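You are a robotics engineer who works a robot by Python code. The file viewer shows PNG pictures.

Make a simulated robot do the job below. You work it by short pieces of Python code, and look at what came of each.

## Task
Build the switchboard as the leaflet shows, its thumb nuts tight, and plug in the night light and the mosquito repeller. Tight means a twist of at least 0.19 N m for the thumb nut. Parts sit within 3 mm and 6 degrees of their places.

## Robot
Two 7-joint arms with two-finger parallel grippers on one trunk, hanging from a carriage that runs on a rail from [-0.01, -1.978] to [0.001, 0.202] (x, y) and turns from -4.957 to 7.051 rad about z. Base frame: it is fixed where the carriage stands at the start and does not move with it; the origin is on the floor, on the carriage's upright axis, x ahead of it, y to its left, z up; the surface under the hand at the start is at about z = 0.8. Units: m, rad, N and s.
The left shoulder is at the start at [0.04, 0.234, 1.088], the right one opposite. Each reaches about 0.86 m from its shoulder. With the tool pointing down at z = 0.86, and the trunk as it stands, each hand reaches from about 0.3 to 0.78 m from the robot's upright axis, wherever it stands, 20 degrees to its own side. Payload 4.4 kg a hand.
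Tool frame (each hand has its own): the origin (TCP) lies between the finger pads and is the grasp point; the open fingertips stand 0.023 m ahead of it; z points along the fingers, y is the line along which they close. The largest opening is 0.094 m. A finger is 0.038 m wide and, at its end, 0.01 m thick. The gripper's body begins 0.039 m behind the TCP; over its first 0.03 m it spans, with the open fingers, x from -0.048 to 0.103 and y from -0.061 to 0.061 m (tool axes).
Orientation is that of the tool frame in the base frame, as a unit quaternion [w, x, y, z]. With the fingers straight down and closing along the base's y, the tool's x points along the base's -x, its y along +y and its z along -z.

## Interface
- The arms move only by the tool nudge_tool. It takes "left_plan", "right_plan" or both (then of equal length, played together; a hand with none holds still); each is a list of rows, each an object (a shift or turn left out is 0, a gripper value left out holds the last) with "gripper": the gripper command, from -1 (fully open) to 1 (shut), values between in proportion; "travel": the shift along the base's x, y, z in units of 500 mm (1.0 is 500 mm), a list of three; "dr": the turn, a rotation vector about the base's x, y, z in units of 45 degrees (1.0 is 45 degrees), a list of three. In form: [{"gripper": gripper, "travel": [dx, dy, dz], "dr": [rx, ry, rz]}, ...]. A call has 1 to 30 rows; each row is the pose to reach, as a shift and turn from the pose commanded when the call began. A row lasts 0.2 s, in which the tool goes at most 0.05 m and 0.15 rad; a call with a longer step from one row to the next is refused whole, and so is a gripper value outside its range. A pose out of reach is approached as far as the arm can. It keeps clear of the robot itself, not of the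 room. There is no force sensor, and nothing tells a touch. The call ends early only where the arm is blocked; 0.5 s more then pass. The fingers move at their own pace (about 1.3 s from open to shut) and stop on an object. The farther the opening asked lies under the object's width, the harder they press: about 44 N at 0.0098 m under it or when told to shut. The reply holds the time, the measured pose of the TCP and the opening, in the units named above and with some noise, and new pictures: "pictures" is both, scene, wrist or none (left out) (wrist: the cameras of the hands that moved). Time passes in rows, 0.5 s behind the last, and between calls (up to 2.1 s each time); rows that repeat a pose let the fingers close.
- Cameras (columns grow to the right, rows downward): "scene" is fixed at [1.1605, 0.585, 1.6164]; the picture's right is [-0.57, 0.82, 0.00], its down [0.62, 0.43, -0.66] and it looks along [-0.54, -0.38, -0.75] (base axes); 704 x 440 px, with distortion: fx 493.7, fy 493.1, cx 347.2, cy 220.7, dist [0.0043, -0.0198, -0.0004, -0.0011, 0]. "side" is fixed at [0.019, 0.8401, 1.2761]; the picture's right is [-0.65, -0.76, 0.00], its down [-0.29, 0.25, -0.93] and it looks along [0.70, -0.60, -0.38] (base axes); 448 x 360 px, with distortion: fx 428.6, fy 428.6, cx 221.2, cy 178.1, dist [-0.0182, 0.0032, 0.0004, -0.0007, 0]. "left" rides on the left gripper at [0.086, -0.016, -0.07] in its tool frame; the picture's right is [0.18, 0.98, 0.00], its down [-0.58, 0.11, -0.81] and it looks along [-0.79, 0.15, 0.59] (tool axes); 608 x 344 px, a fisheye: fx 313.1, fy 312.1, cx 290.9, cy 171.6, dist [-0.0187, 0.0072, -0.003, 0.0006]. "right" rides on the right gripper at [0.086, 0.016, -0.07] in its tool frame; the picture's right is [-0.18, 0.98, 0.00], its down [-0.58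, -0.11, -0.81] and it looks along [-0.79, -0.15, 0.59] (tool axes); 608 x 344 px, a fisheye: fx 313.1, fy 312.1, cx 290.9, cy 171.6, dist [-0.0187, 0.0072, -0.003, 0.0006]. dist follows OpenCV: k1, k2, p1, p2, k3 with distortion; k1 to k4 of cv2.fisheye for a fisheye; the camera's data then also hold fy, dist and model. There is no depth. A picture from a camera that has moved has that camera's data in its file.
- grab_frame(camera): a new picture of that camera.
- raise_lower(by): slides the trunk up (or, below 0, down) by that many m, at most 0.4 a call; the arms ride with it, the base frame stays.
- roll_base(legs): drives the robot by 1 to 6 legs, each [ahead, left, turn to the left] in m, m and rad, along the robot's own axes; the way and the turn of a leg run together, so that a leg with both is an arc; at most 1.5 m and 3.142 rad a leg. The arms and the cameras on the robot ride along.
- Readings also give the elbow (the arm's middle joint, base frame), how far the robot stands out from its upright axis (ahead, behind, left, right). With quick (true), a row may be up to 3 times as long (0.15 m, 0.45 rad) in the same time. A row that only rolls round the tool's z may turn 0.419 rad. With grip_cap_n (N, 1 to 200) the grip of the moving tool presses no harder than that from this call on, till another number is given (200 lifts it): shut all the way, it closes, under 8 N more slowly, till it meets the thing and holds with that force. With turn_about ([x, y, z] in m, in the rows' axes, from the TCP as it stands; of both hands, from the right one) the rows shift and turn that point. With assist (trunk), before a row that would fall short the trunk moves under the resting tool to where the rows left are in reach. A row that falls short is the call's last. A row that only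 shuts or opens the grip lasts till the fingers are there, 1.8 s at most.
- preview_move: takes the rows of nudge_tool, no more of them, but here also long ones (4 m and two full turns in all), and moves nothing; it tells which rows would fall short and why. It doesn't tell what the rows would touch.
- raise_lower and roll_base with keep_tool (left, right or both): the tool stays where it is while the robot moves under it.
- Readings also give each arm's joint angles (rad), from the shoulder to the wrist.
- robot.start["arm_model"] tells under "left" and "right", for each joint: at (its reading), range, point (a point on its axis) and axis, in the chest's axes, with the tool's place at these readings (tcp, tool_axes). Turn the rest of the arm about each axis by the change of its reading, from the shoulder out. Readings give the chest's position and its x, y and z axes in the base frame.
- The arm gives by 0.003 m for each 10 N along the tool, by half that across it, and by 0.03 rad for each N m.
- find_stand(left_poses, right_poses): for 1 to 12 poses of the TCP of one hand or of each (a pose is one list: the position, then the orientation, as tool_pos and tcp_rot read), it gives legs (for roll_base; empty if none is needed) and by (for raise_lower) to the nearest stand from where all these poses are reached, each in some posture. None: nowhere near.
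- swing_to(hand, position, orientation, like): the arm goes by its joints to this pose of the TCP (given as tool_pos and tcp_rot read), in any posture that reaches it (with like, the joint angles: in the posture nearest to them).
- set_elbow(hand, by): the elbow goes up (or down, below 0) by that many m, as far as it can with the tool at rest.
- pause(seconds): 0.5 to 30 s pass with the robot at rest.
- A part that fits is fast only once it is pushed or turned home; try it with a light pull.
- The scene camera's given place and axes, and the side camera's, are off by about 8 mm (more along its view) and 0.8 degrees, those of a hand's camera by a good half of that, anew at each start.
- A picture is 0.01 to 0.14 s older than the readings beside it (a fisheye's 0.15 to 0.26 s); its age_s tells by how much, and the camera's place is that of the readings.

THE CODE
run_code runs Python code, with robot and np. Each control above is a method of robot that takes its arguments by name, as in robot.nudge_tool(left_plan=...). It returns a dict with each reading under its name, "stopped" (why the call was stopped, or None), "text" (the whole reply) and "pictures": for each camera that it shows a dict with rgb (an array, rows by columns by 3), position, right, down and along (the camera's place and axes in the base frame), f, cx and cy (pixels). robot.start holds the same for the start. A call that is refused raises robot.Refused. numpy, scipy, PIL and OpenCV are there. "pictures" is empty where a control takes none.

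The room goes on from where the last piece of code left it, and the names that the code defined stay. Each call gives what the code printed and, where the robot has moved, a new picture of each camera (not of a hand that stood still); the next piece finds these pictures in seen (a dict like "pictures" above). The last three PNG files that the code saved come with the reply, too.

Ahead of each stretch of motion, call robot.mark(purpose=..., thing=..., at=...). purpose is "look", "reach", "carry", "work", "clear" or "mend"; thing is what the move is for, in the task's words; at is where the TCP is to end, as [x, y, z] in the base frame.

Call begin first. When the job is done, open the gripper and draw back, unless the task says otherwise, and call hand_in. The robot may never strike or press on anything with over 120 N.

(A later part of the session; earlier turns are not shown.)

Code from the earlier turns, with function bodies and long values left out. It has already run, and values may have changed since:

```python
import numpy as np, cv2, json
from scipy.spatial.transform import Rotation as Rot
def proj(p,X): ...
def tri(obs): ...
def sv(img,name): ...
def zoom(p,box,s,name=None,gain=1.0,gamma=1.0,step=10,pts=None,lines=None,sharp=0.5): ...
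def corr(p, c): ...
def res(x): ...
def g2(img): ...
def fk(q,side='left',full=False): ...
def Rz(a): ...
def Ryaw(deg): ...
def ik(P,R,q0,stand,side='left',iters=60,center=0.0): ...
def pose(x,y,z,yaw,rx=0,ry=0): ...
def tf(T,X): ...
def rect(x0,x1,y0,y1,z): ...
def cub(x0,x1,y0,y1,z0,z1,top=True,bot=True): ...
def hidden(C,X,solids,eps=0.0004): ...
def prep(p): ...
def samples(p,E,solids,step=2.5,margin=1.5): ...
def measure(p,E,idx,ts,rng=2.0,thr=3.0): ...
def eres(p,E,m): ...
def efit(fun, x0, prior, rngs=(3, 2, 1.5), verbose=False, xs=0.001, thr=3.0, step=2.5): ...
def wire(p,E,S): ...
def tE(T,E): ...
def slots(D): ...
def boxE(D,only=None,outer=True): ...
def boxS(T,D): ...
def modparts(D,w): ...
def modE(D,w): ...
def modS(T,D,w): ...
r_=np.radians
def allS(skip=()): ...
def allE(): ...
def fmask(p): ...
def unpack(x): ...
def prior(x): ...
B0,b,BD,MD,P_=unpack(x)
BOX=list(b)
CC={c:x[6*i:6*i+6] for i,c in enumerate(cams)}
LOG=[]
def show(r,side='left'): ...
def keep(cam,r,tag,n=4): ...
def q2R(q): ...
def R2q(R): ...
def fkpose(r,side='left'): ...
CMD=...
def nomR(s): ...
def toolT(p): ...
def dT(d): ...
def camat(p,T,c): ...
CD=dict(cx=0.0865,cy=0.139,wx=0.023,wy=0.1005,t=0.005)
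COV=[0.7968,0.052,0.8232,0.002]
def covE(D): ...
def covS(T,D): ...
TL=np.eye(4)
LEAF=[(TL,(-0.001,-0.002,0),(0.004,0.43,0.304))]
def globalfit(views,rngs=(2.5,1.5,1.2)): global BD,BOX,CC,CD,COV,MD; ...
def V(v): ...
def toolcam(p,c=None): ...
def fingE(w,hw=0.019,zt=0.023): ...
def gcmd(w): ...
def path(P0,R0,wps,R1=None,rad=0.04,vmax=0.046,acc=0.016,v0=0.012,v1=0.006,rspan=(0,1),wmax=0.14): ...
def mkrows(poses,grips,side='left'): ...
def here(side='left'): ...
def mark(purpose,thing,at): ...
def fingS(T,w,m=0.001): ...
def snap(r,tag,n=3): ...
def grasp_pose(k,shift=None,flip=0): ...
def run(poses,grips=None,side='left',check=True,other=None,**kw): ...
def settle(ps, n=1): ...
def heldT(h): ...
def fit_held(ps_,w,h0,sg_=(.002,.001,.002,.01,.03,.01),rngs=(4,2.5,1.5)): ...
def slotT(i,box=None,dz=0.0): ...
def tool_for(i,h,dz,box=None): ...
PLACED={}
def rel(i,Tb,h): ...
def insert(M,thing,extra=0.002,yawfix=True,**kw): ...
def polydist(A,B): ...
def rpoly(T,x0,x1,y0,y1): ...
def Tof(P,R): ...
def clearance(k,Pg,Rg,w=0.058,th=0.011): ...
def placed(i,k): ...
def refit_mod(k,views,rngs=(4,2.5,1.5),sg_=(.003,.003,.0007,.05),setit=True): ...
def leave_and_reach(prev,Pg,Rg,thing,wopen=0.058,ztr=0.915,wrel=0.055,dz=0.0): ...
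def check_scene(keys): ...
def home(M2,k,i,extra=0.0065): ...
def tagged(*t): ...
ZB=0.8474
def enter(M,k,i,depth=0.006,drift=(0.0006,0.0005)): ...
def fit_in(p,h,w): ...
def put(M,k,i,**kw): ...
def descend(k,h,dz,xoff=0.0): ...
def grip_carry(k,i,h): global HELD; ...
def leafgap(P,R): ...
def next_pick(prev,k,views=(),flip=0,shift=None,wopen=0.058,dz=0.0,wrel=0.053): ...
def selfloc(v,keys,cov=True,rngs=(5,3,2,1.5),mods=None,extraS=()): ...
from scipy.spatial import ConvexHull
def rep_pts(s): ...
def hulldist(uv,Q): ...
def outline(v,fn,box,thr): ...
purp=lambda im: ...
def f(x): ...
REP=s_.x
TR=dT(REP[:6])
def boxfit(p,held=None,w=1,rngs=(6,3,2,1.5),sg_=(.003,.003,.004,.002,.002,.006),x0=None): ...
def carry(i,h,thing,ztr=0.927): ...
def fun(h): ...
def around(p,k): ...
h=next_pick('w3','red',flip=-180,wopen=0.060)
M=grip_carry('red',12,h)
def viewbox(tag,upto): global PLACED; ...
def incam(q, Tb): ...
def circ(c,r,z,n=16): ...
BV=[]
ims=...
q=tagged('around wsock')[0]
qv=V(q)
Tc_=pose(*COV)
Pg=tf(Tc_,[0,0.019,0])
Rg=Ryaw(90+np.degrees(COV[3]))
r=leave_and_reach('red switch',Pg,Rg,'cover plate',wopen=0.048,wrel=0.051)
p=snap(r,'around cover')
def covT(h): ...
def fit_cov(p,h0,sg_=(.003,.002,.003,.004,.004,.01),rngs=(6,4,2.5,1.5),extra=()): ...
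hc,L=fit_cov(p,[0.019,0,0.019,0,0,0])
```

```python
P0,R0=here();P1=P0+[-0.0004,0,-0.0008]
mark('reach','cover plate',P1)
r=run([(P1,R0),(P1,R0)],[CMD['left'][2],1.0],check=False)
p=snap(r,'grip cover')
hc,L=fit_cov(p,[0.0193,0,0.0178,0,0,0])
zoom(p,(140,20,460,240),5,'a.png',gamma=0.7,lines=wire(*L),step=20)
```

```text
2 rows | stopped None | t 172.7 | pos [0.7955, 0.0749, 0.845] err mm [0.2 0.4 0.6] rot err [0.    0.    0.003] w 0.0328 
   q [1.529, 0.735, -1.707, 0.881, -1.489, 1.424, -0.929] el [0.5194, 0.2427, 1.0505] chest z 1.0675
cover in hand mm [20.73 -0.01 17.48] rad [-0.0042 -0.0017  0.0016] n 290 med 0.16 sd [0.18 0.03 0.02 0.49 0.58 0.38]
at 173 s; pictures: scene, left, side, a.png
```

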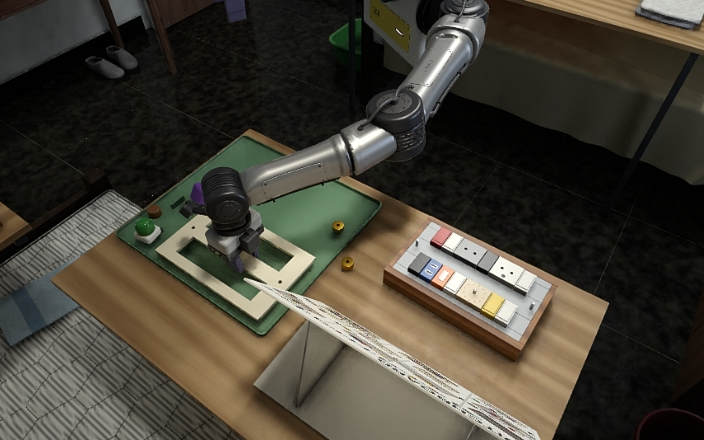

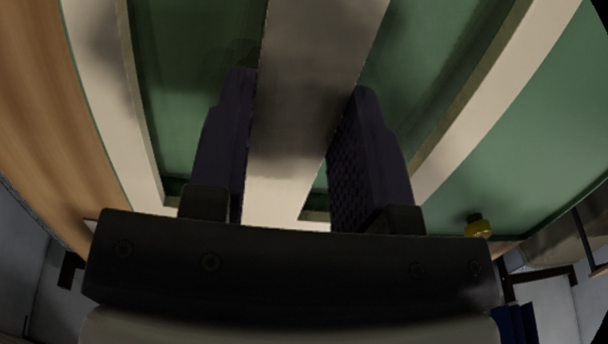

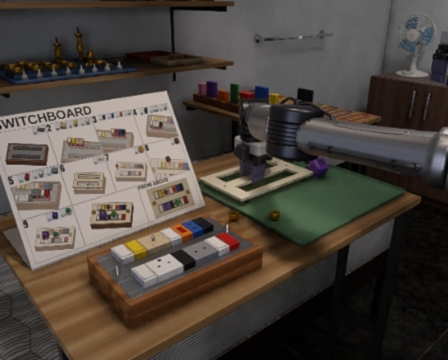

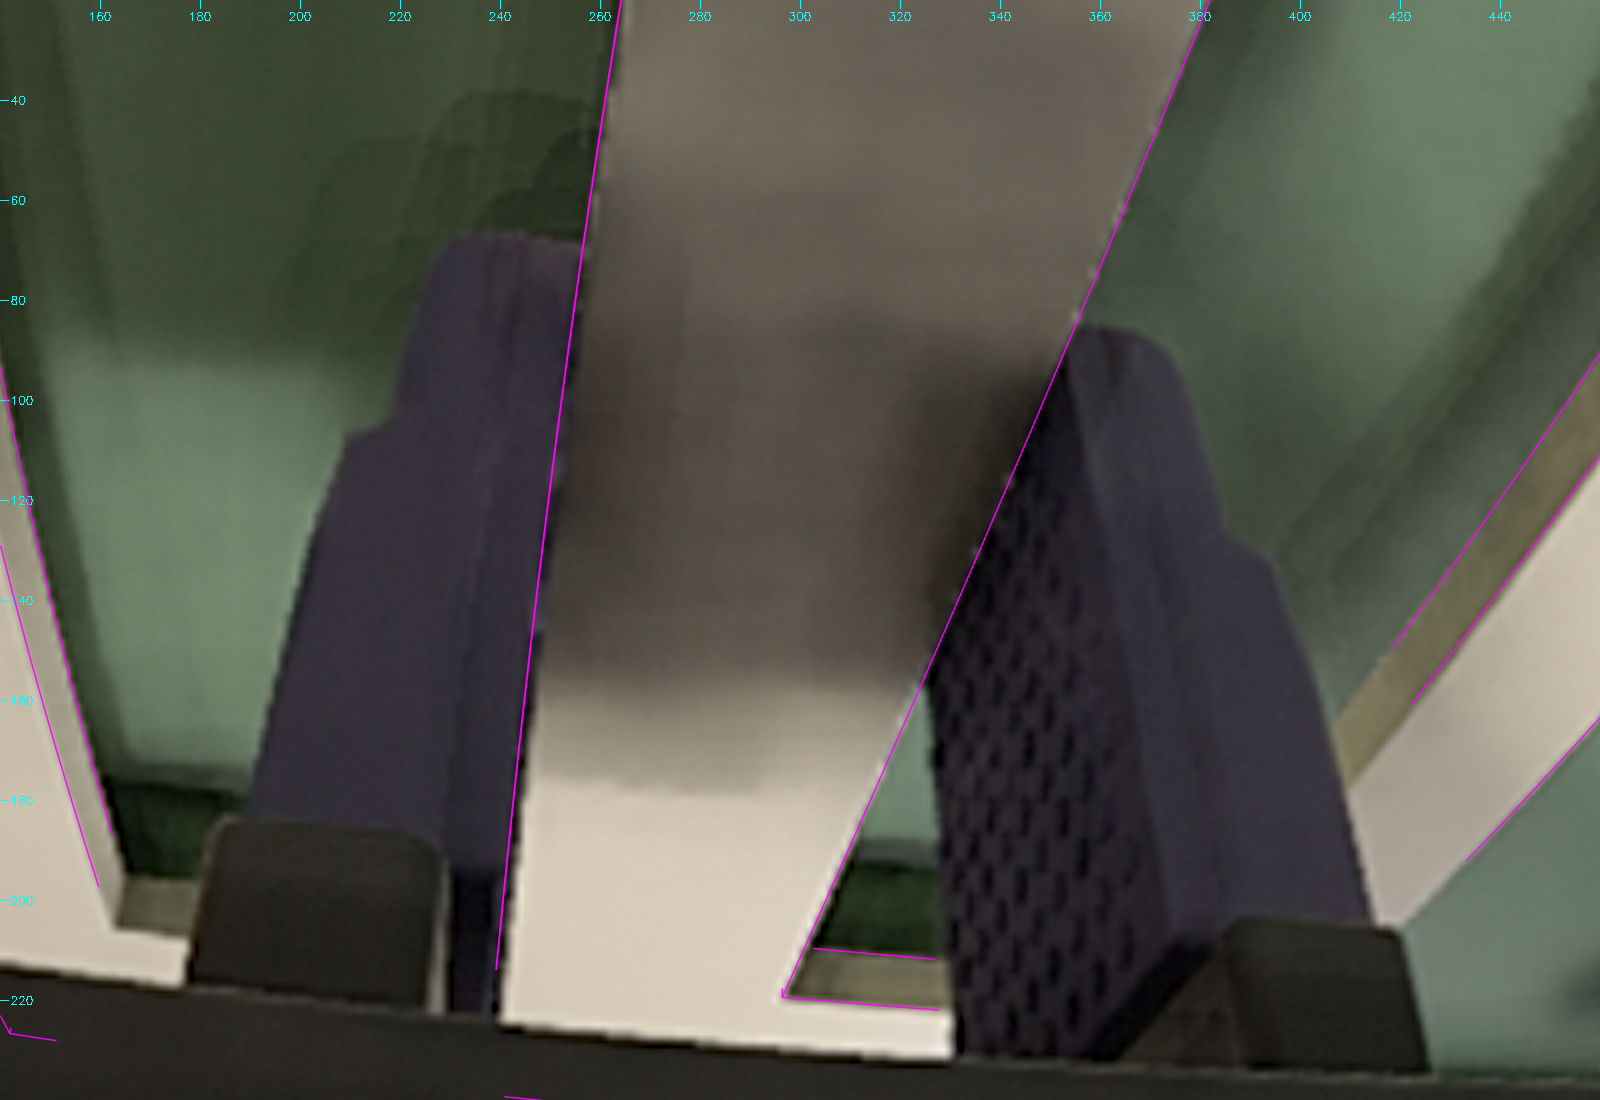

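```python
P0,R0=here();P1=P0+[-0.006,0.010,0.035]
ps=settle(path(P0,R0,[P0+[0,0.005,0.010],P1],None,rad=0.006,vmax=0.015,v0=0.004,acc=0.006))
mark('carry','cover plate',[0.592,0.485,0.885])
r=run(ps,1.0)
p=snap(r,'lift cover')
hc,L=fit_cov(p,hc,sg_=(.003,.002,.003,.02,.02,.01))
s=check_scene(0);sc=V(s);uv=proj(sc,tf(TR,rep_pts(REP[6:12])));hv_=ConvexHull(uv).vertices
Tc_=Tof(*here())@covT(hc)
zoom(s,(120,160,340,330),6,'a.png',gamma=0.7,lines=wire(sc,tE(Tc_,covE(CD)),covS(Tc_,CD))+[uv[np.r_[hv_,hv_[0]]]],step=20)
```

```text
5 rows | stopped None | t 174.1 | pos [0.7896, 0.084, 0.8793] err mm [ 0.3 -0.5 -0.1] rot err [0.    0.    0.003] w 0.0328 
   q [1.588, 0.782, -1.723, 0.958, -1.48, 1.464, -0.901] el [0.5158, 0.2624, 1.0739] chest z 1.0714
cover in hand mm [20.25  0.02 17.46] rad [-0.0047 -0.0019  0.0023] n 279 med 0.17 sd [0.18 0.03 0.02 0.56 0.62 0.42]
at 174 s; pictures: scene, left, side, a.png
```

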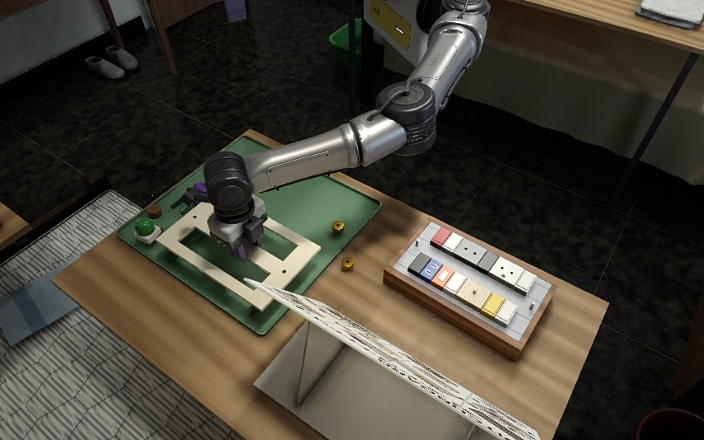

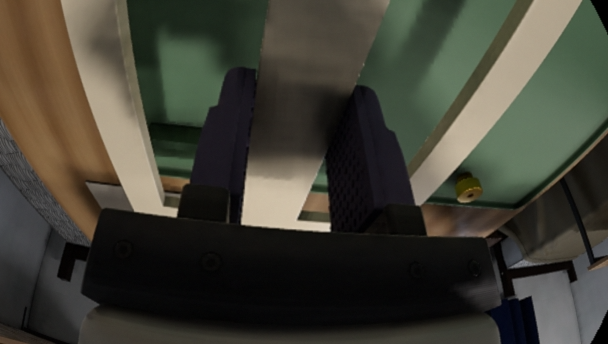

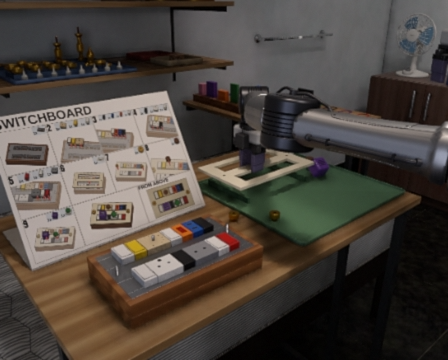

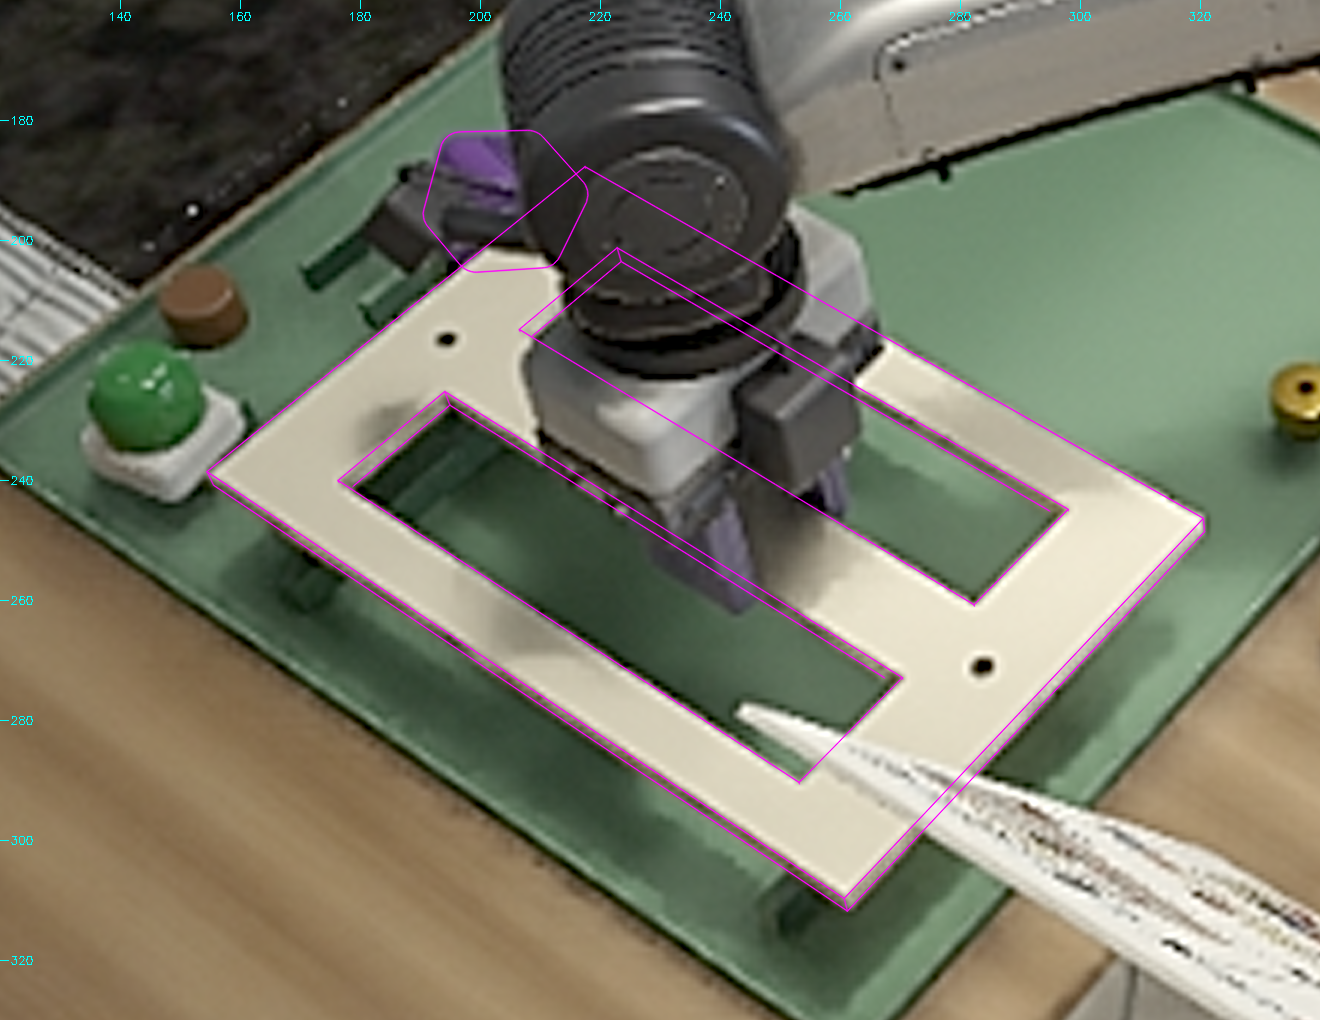

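```python
def cov_tool(hc,gap,box=None):
    Tb=pose(*(BOX if box is None else box));Tb[2,3]=ZB
    T=Tb@pose(0,0,gap+CD['t'],0)@np.linalg.inv(covT(np.r_[hc[:3],0,0,0]));return T[:3,3],T[:3,:3]
P0,R0=here();Pt,Rt=cov_tool(np.array([0.0198,0.0002,0.0175]),0.021);print(Pt)
ps=settle(path(P0,R0,[[0.66,0.12,0.922],[Pt[0],Pt[1],0.922],Pt],Rt,rad=[(0.09,0.12),(0.04,0.02)],vmax=0.038,acc=0.010,v0=0.008,v1=0.004,rspan=(0.1,0.85)),2)
gap=1
for P,R in ps:
    X=tf(Tof(P,R)@covT(hc),[[x,y,-0.007] for x in(-0.085,0.085) for y in np.linspace(-0.138,0.138,15)]);Y=tf(np.linalg.inv(TL),X)
    gap=min(gap,np.hypot(np.clip(-Y[:,0],0,None),np.clip(-Y[:,1],0,None)).min())
print(len(ps),'leaflet gap',gap)
assert gap>0.025
mark('carry','cover plate',Pt)
r=run(ps,1.0)
p=snap(r,'hover cover')
def placedS(T,m=0.0):
    S=boxS(T,BD)
    for i in PLACED: S+=modS(T@pose(slots(BD)[i][0],slots(BD)[i][1],MD['hh'],0),MD,slots(BD)[i][2])[:1]
    return S
def placedE(full=True):
    E=[]
    for i in PLACED:
        x,y,w=slots(BD)[i];(a,b),_=modparts(MD,w);E.append(tE(pose(x,y,MD['hh'],0),rect(a[0],b[0],a[1]-0.0005,b[1]+0.0005,0)))
    return np.concatenate(E)
def box_under(p,hc):
    T0=np.linalg.inv(p['T'])@pose(*BOX);Eb=np.concatenate([placedE(),np.array(boxE(BD,only=[]),float)]);tc=toolcam(p)
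    Sc=[(a,np.array(b)-0.001,np.array(c)+0.001) for a,b,c in covS(covT(hc),CD)]
    def fun(x):
        T=dT(x)@T0;return [(tc,tE(T,Eb),placedS(T)+fingS(np.eye(4),p['w'])+Sc)]
    x,I=efit(fun,np.zeros(6),lambda x:x/np.array([.002,.002,.002,.002,.002,.006]),rngs=(4,3,2,1.5),step=2)
    print('box d mm',(x[:3]*1000).round(2),'rad',x[3:].round(4),'n',I['n'],'med',round(I['med'],2),'sd',(I['sd']*1000).round(2))
    return dT(x)@T0,fun(x)[0]
hc2,L=fit_cov(p,hc,sg_=(.001,.001,.001,.005,.005,.003),rngs=(2,1.5))
Tb,Lb=box_under(p,hc2);Mc=np.linalg.inv(Tb)@covT(hc2);print('cover in box frame',(Mc[:3,3]*1000).round(2),Rot.from_matrix(Mc[:3,:3]).as_rotvec().round(4))
zoom(p,(0,0,608,240),2.8,'a.png',gamma=0.7,lines=wire(*L)+wire(*Lb),step=20)
```

```text
[0.5924 0.4851 0.8929]
20 leaflet gap 0.03349329363268781
20 rows | stopped None | t 178.1 | pos [0.5924, 0.4844, 0.8928] err mm [ 0.  -0.7 -0.1] rot err [0.001 0.001 0.004] w 0.0328 
   q [1.63, 1.822, -1.641, 1.592, -1.587, 1.562, -1.332] el [0.2705, 0.5428, 1.0594] chest z 1.0653
cover in hand mm [20.5  -0.09 17.42] rad [-0.0065 -0.0018  0.0011] n 290 med 0.15 sd [0.2  0.02 0.02 0.47 0.6  0.38]
box d mm [ 0.01 -0.31  0.07] rad [-0.0022  0.0015  0.003 ] n 524 med 0.18 sd [0.02 0.03 0.03 0.58 0.45 0.42]
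cover in box frame [-0.21 -1.39 27.68] [0.005  0.006  0.0064]
at 178 s; pictures: scene, left, side, a.png
```

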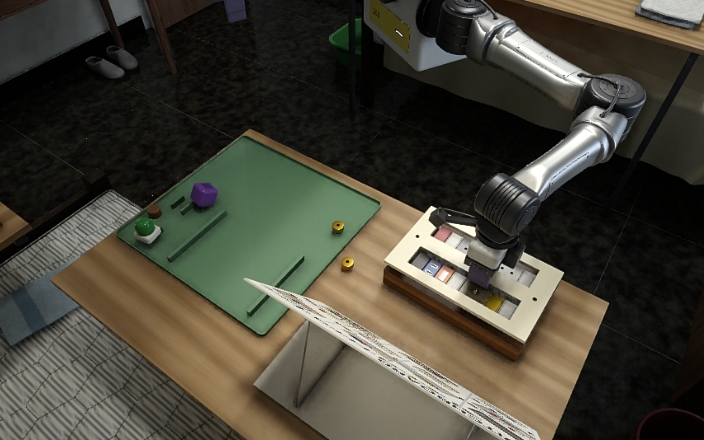

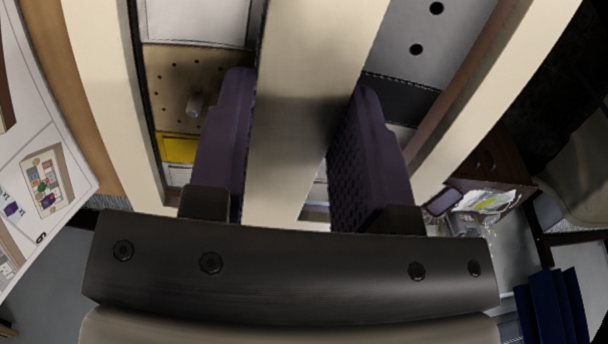

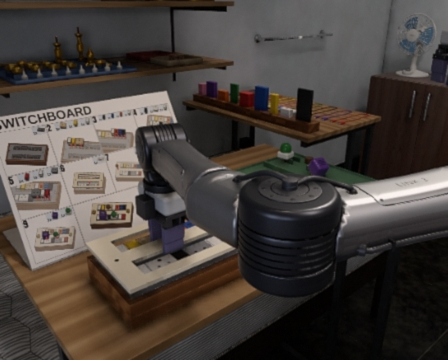

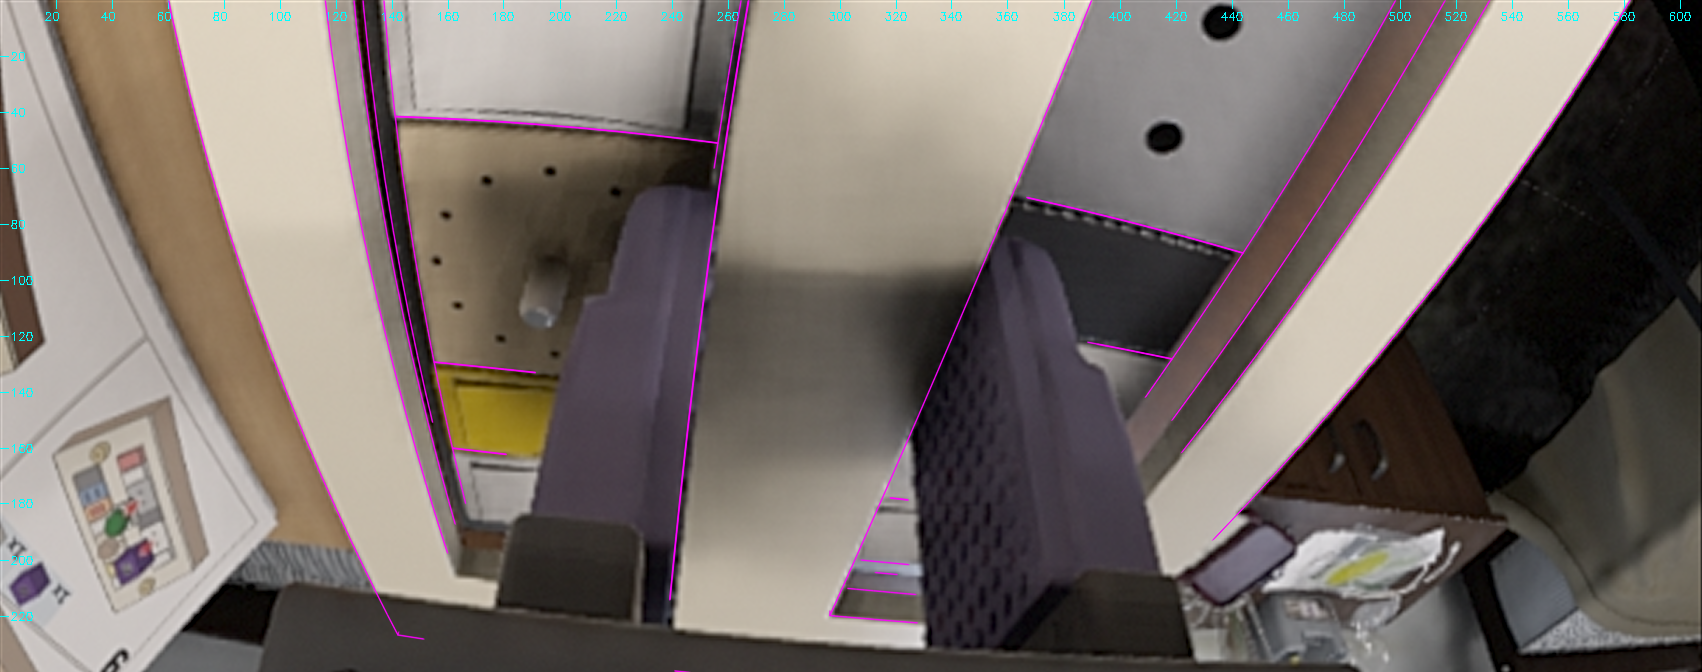

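```python
BOX0=np.array([0.5912661571467009,0.46510379429844745,0.8480373518506805,-0.03508404663353998])
def armS(r):
    q=r['left_joint angles'];p_,R_,pts,axs=fk(q,'left',True);A=np.array(r['chest axes']).T;W=pts@A.T+r['chest position'];S=[]
    for a,b,rad in((W[1],W[3],0.06),(W[3],W[5],0.06)):
        z=(b-a)/np.linalg.norm(b-a);x=np.cross([0,0,1],z);x/=np.linalg.norm(x);T=np.eye(4);T[:3,:3]=np.array([x,np.cross(z,x),z]).T;T[:3,3]=a
        S.append((T,(-rad,-rad-0.01,-0.06),(rad,rad+0.01,np.linalg.norm(b-a)+0.055)))
    T=Tof(np.array(r['left_tool_pos']),q2R(r['left_tcp_rot']))
    S+=fingS(T,r['left_width'],0.003)+[(T,(-0.05,-0.063,-0.16),(0.05,0.063,-0.03)),(T,(0.03,-0.04,-0.115),(0.12,0.005,-0.055))]
    return S
def cover_fixed(M0,name='b.png',n=6,zs=0.0005):
    vs=[keep(c,LOG[-1],'cov '+c,n) for c in('scene','side')];C=[V(v) for v in vs];Tb0=pose(*BOX0);SA=armS(LOG[-1])+LEAF
    x0=np.r_[M0[:3,3],Rot.from_matrix(M0[:3,:3]).as_rotvec()]
    def fun(x):
        T=Tb0@dT(x);E=tE(T,covE(CD));return [(c,E,covS(T,CD)+SA+placedS(Tb0)) for c in C]
    x,I=efit(fun,x0,lambda x:(x-x0)/np.array([.003,.003,zs,.004,.004,.02]),rngs=(2,1.5,1.2),step=2)
    print('fixed cams: cover in box frame',(x[:3]*1000).round(2),x[3:].round(4),'n',I['n'],'med',round(I['med'],2),'sd',(I['sd']*1000).round(2))
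    T=Tb0@dT(x);Eb=tE(Tb0,cub(-BD['ox'],BD['ox'],-BD['oy'],BD['oy'],-BD['h'],0))
    zoom(vs[0],(375,195,570,365),7,name,gamma=0.7,lines=wire(*fun(x)[0])+wire(C[0],Eb,fun(x)[0][2]),step=20)
    return x
x=cover_fixed(Mc)
```

```text
fixed cams: cover in box frame [-0.26 -1.55 28.41] [0.0032 0.004  0.0027] n 628 med 0.12 sd [0.07 0.04 0.08 0.88 0.83 0.62]
at 178 s; pictures: b.png
```

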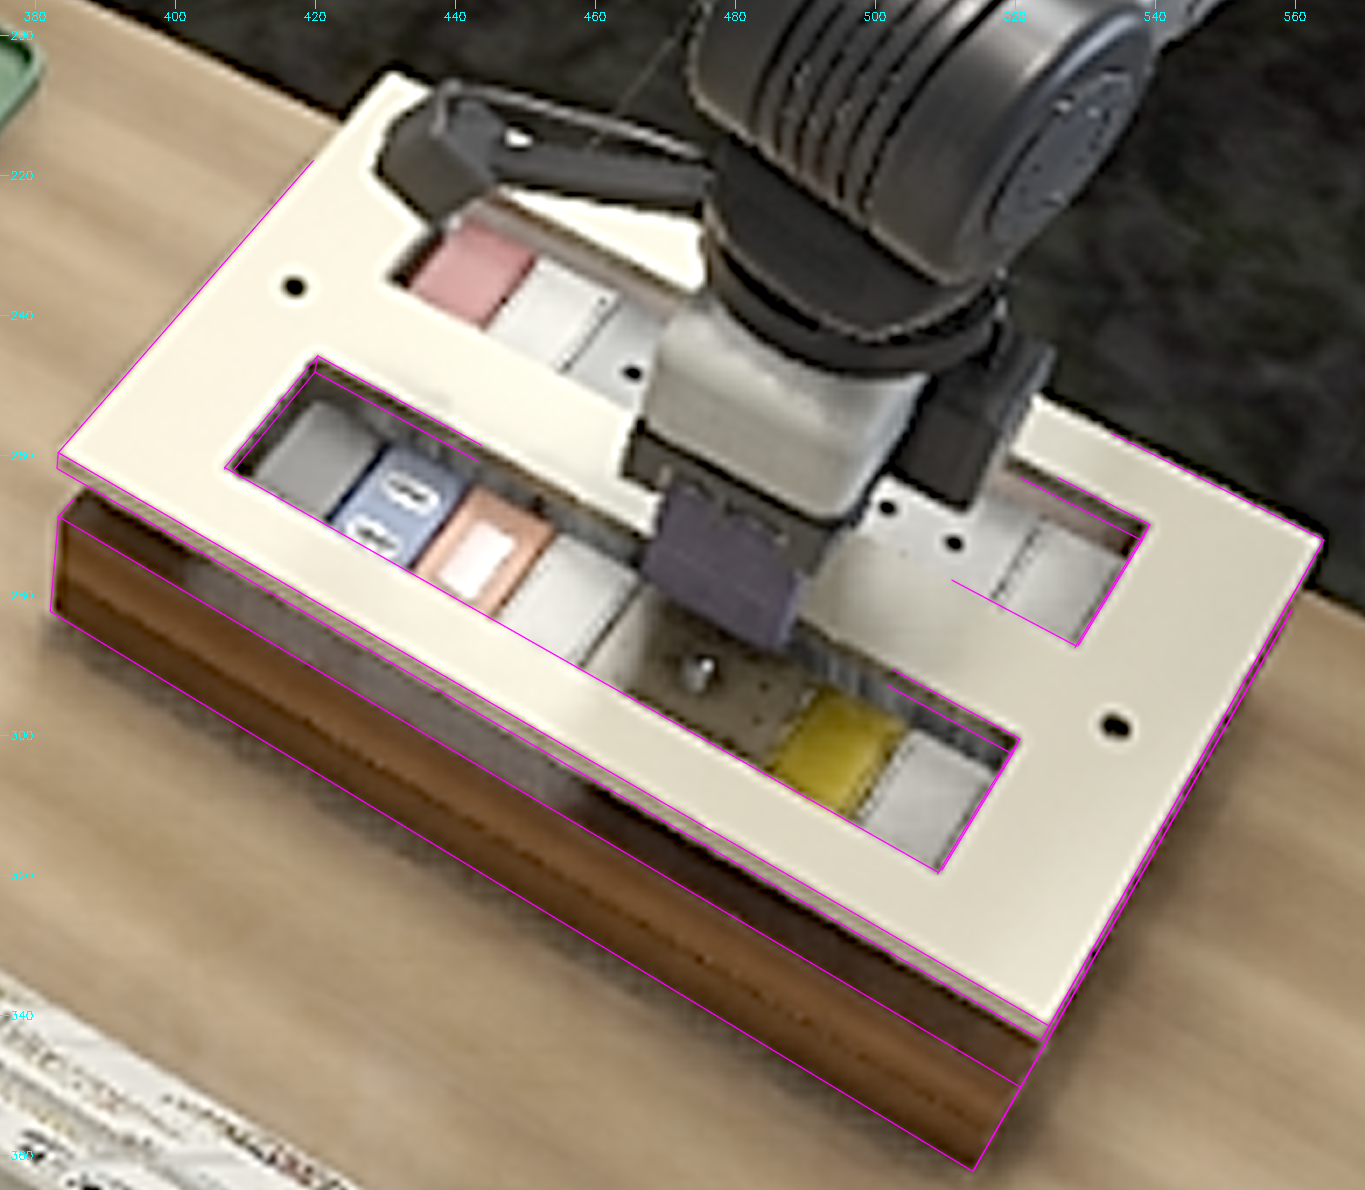

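```python
def cov_move(dxy,drot,dz,n=3):
    P0,R0=here();Rb=Rz(BOX[3]);c=P0+R0@hc2[:3];D=Rot.from_rotvec(Rb@np.array(drot)).as_matrix()
    P1=c+Rb@np.r_[dxy,0]+D@(P0-c);R1=D@R0
    ps=[(P1+[0,0,dz*f],R1) for f in list(np.linspace(0,1,n+1)[1:]**1.5)+[1,1]]
    mark('carry','cover plate',P1+[0,0,dz]);return run(ps,1.0)
def cov_look(r,tag):
    global hc2
    p=snap(r,tag);hc2,L=fit_cov(p,hc2,sg_=(.001,.001,.001,.005,.005,.003),rngs=(2,1.5))
    Tb,Lb=box_under(p,hc2);Mc=np.linalg.inv(Tb)@covT(hc2);print('cover in box frame',(Mc[:3,3]*1000).round(2),Rot.from_matrix(Mc[:3,:3]).as_rotvec().round(4))
    zoom(p,(100,0,560,240),3.6,'a.png',gamma=0.7,step=20);return cover_fixed(Mc)
r=cov_move([0.0002,0.0013],[-0.004,-0.004,-0.004],-0.0058)
x=cov_look(r,'cover on studs')
```

```text
5 rows | stopped None | t 179.2 | pos [0.5932, 0.4857, 0.8886] err mm [ 0.5 -0.7  1.6] rot err [-0.     0.003 -0.002] w 0.0328 
   q [1.625, 1.822, -1.651, 1.587, -1.58, 1.538, -1.346] el [0.2691, 0.5436, 1.0596] chest z 1.0653
cover in hand mm [20.4  -0.1  17.39] rad [-0.0064 -0.0014  0.0004] n 293 med 0.14 sd [0.18 0.02 0.02 0.47 0.59 0.38]
box d mm [ 0.33 -0.1  -1.57] rad [-0.0027  0.0012  0.0055] n 485 med 0.18 sd [0.03 0.05 0.03 0.93 0.52 0.66]
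cover in box frame [ 0.43  0.1  22.1 ] [-0.0024  0.0021 -0.0005]
fixed cams: cover in box frame [ 0.19 -0.15 22.65] [-0.0025 -0.0008 -0.0057] n 646 med 0.11 sd [0.07 0.04 0.08 0.88 0.82 0.62]
at 179 s; pictures: scene, left, side, a.png, b.png
```

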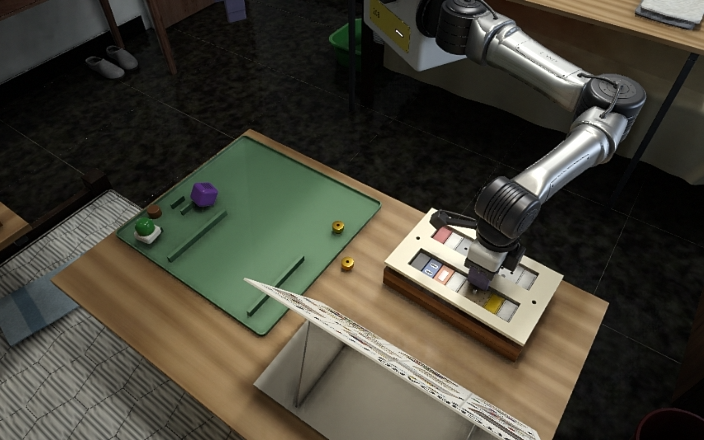

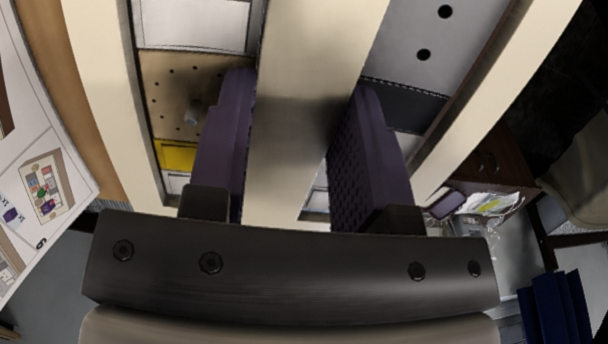

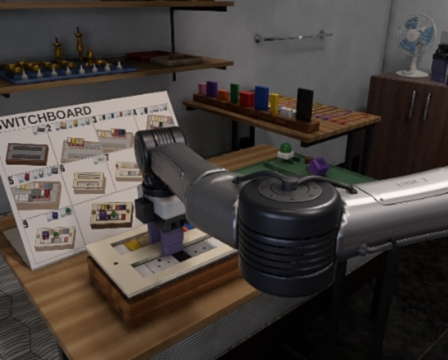

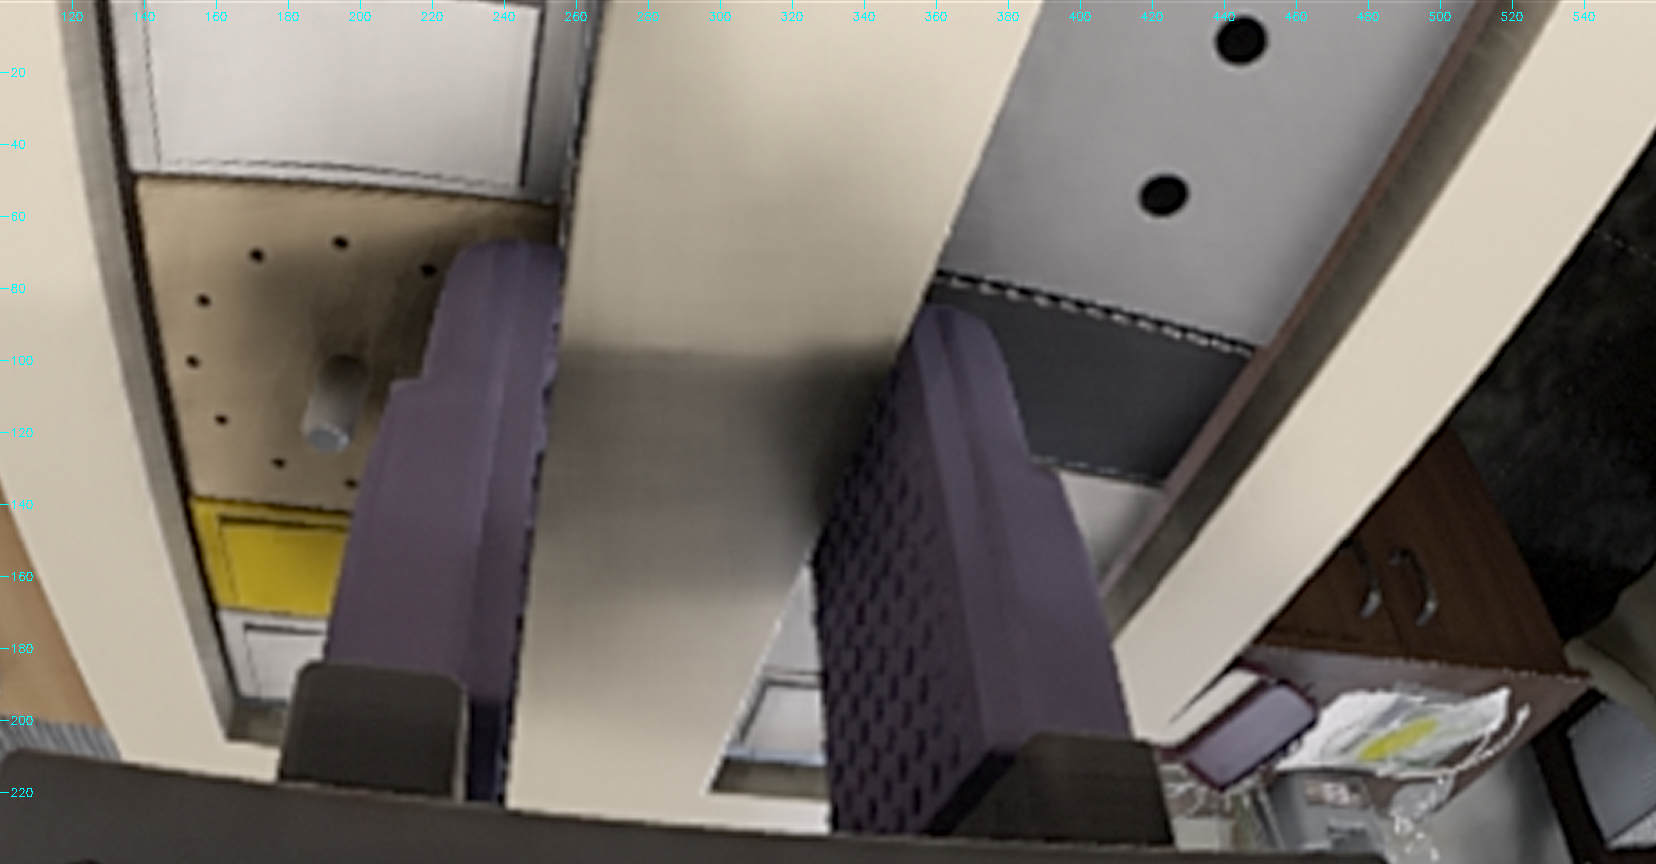

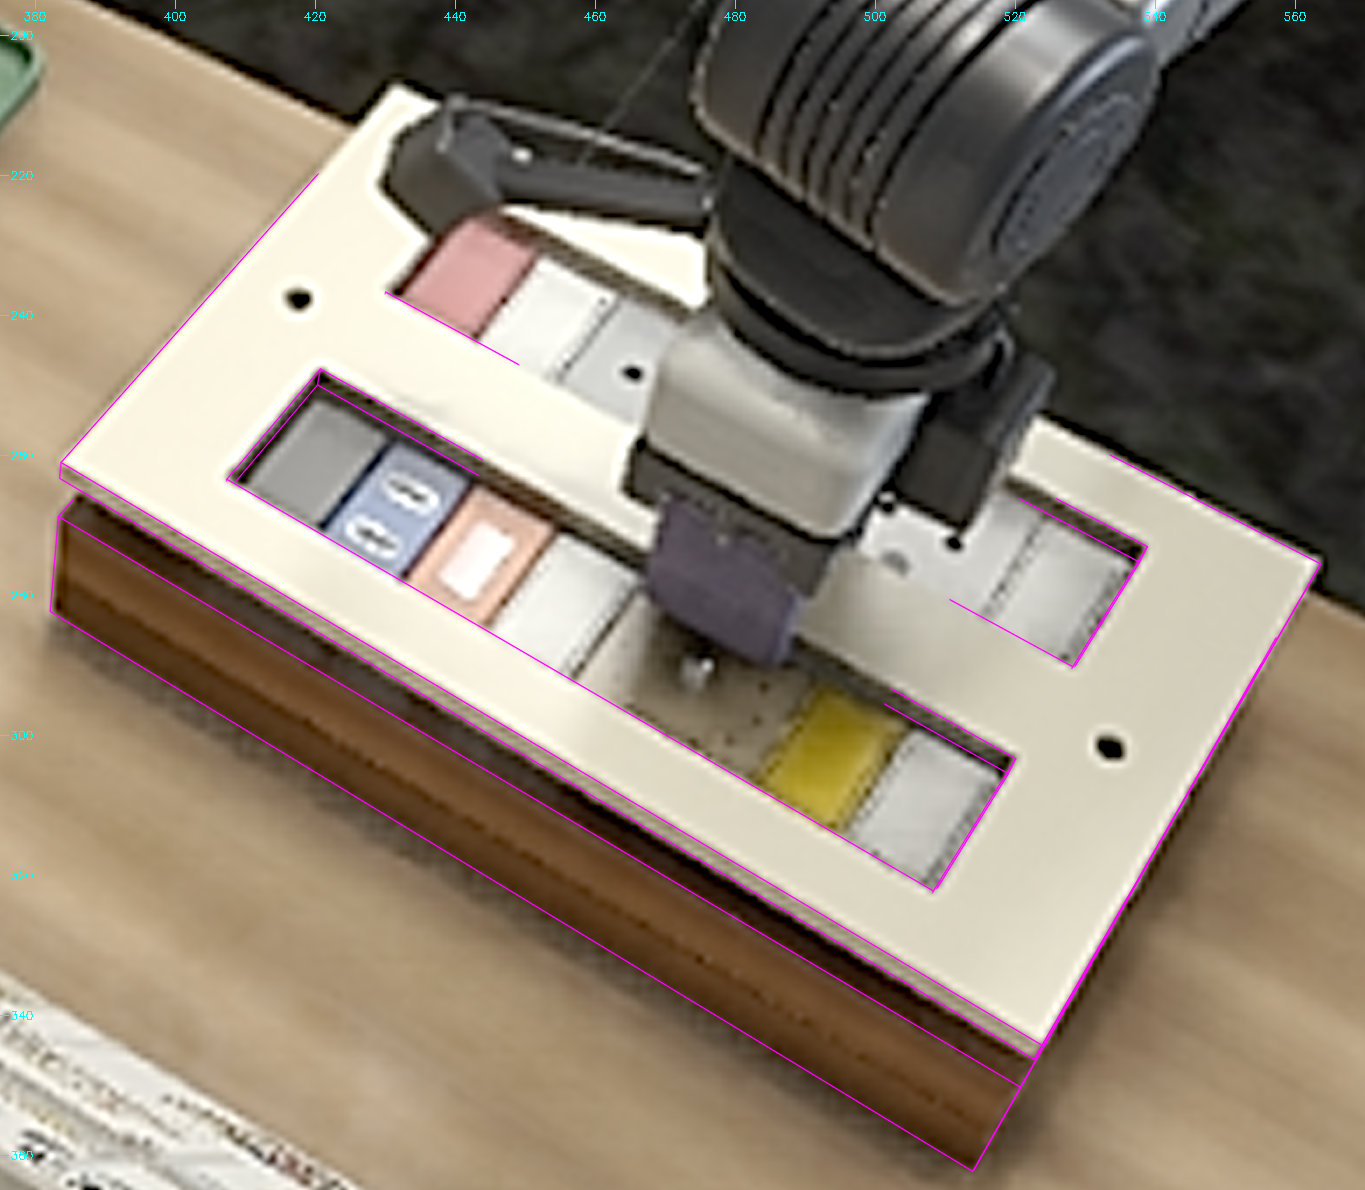

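```python
r=cov_move([-0.00025,0.0],[0.0015,0.0,0.002],-0.0037,n=2)
x=cov_look(r,'cover on modules')
```

```text
4 rows | stopped None | t 180.1 | pos [0.5926, 0.4853, 0.8851] err mm [ 0.2 -1.1  1.7] rot err [-0.     0.004 -0.003] w 0.0328 
   q [1.62, 1.822, -1.655, 1.587, -1.58, 1.534, -1.344] el [0.2714, 0.5404, 1.0575] chest z 1.0654
cover in hand mm [19.74 -0.11 17.38] rad [-0.006  -0.0013  0.0003] n 286 med 0.2 sd [0.18 0.02 0.02 0.48 0.63 0.41]
box d mm [ 0.01 -0.02 -0.62] rad [-0.007  -0.0021  0.0017] n 481 med 0.19 sd [0.02 0.05 0.02 0.8  0.46 0.57]
cover in box frame [ 0.19  0.62 19.69] [-0.0036 -0.001  -0.0031]
fixed cams: cover in box frame [ 0.14 -0.31 20.32] [-0.001  -0.0011 -0.0047] n 640 med 0.13 sd [0.06 0.04 0.08 0.88 0.79 0.62]
at 180 s; pictures: scene, side, a.png, b.png
```

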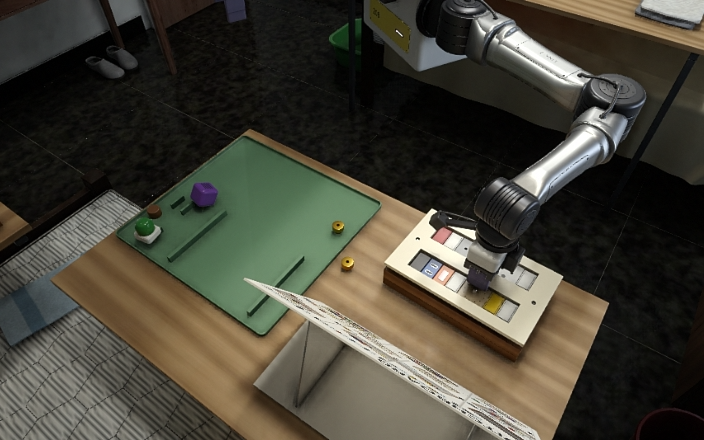

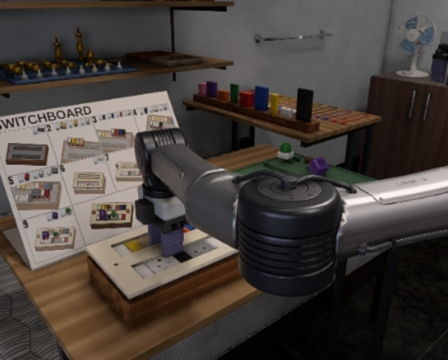

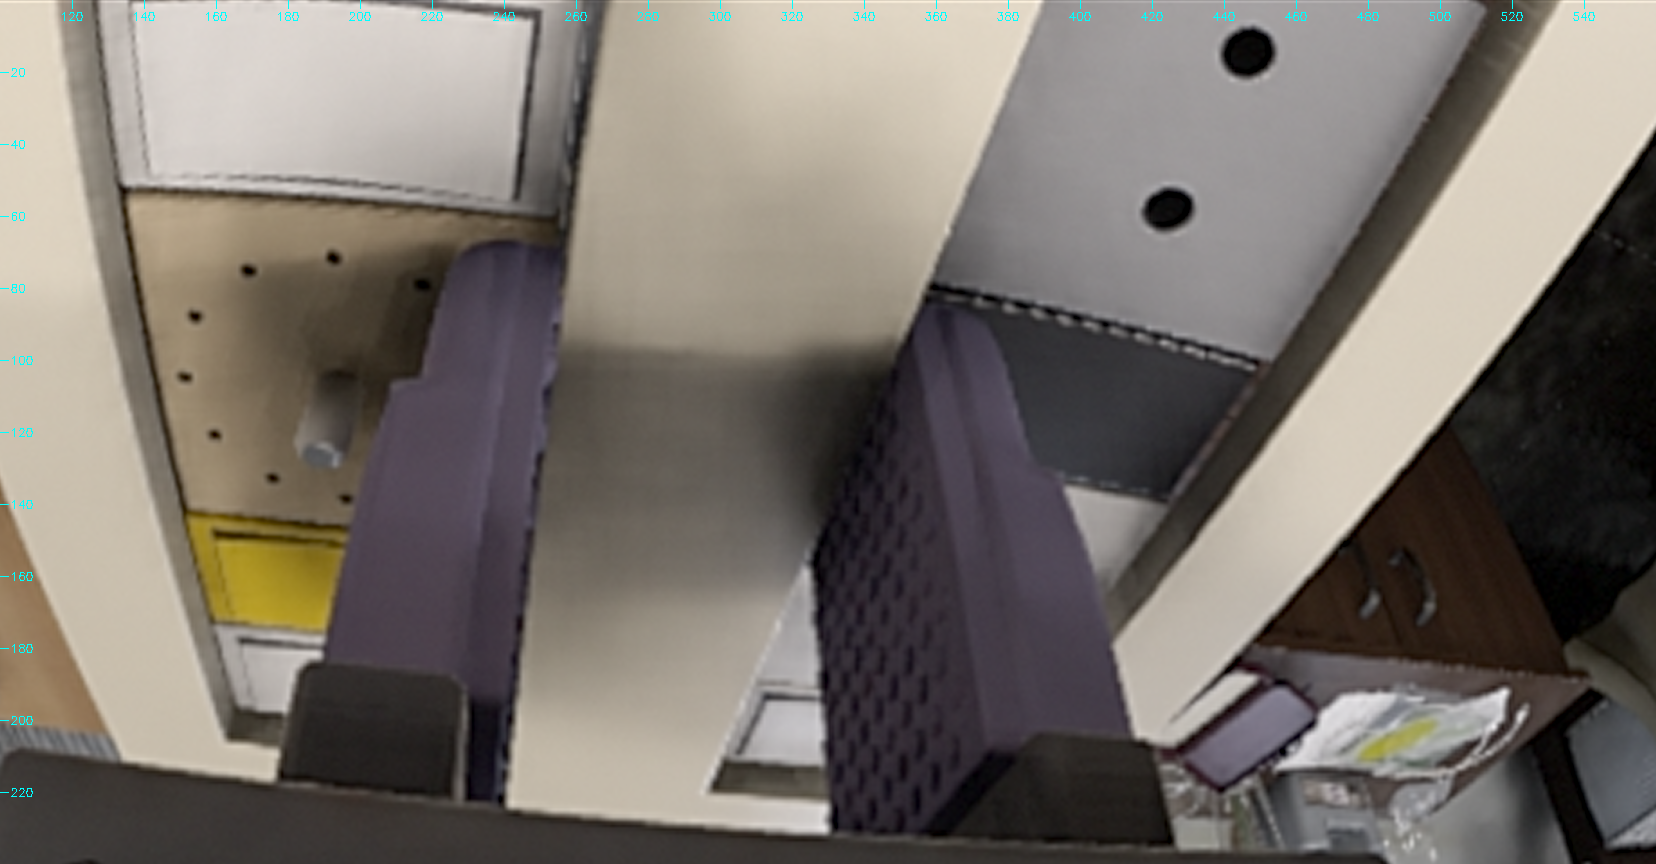

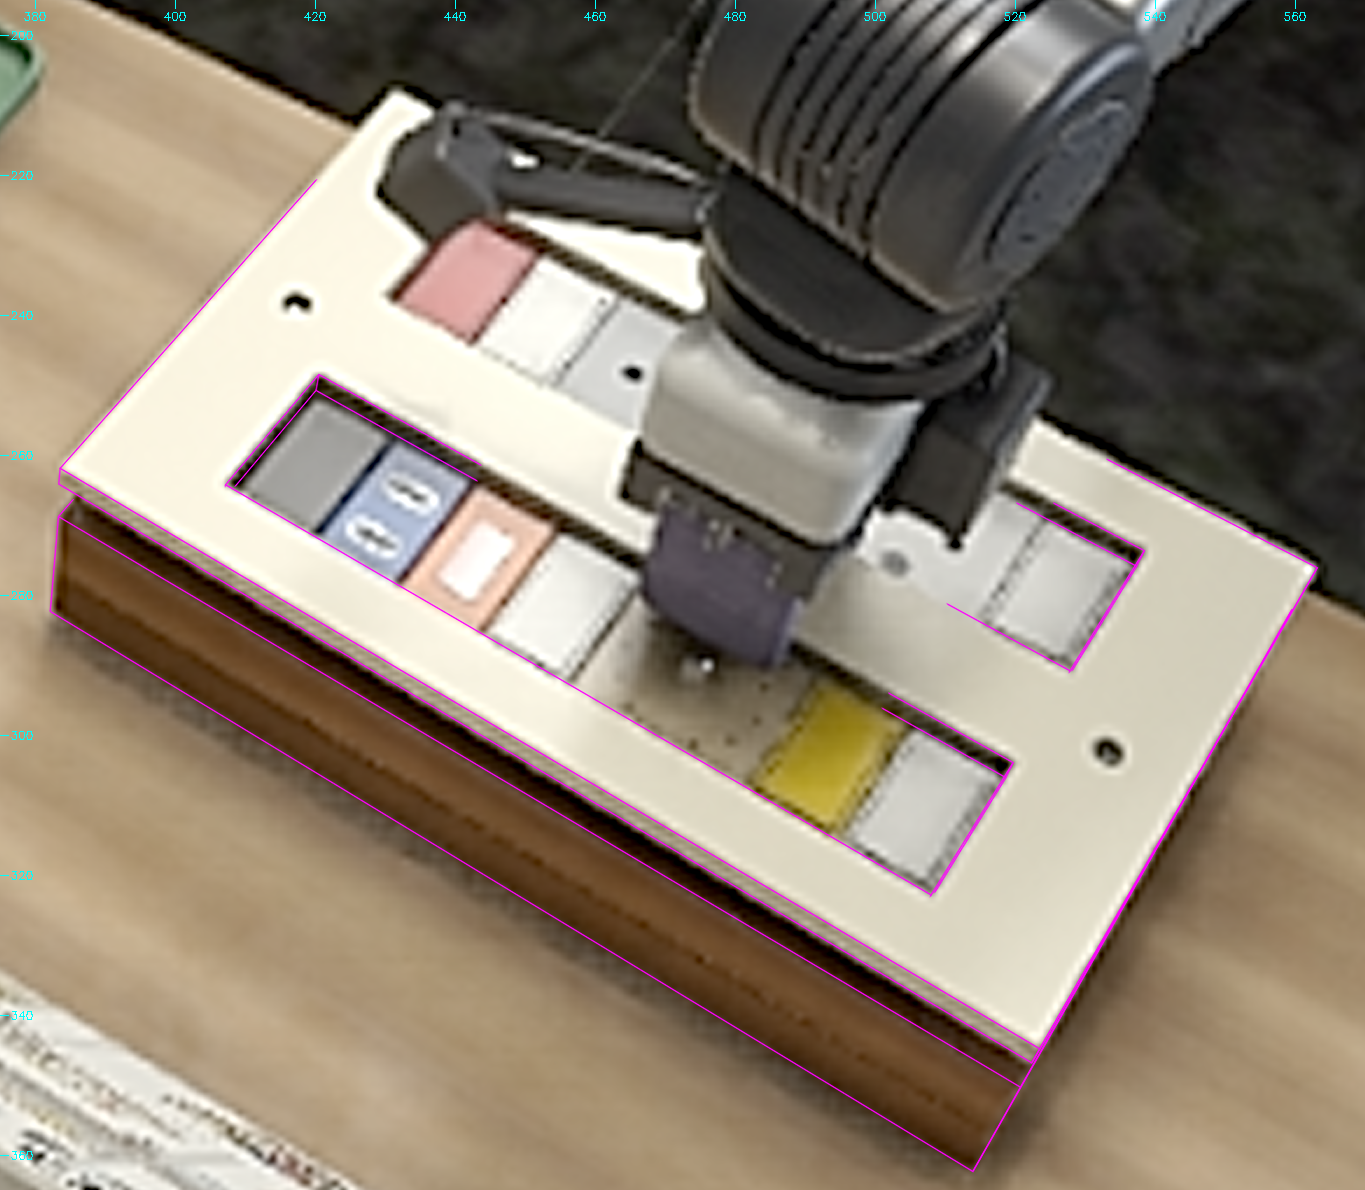

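```python
for rr in LOG[-3:]: print(fkpose(rr)[0],rr['left_tool_pos'],rr['chest position'],rr['left_joint angles'])
p=tagged('cover on modules')[-1]
a=zoom(p,(110,0,290,230),5,gamma=0.7,step=20);b=zoom(p,(350,0,530,230),5,gamma=0.7,step=20);sv(np.hstack([a,b]),'a.png')
s=tagged('cov scene')[-1]
a=zoom(s,(400,215,460,290),12,gamma=0.9);b=zoom(s,(490,255,550,330),12,gamma=0.9);sv(np.hstack([a,b]),'b.png')
```

```text
[0.5928 0.4855 0.8928] [0.5924, 0.4844, 0.8928] [0.0009, 0.0008, 1.0653] [1.63, 1.822, -1.641, 1.592, -1.587, 1.562, -1.332]
[0.5941 0.4858 0.888 ] [0.5932, 0.4857, 0.8886] [0.0009, 0.0008, 1.0653] [1.625, 1.822, -1.651, 1.587, -1.58, 1.538, -1.346]
[0.5935 0.4865 0.8856] [0.5926, 0.4853, 0.8851] [0.0011, 0.001, 1.0654] [1.62, 1.822, -1.655, 1.587, -1.58, 1.534, -1.344]
at 180 s; pictures: a.png, b.png
```

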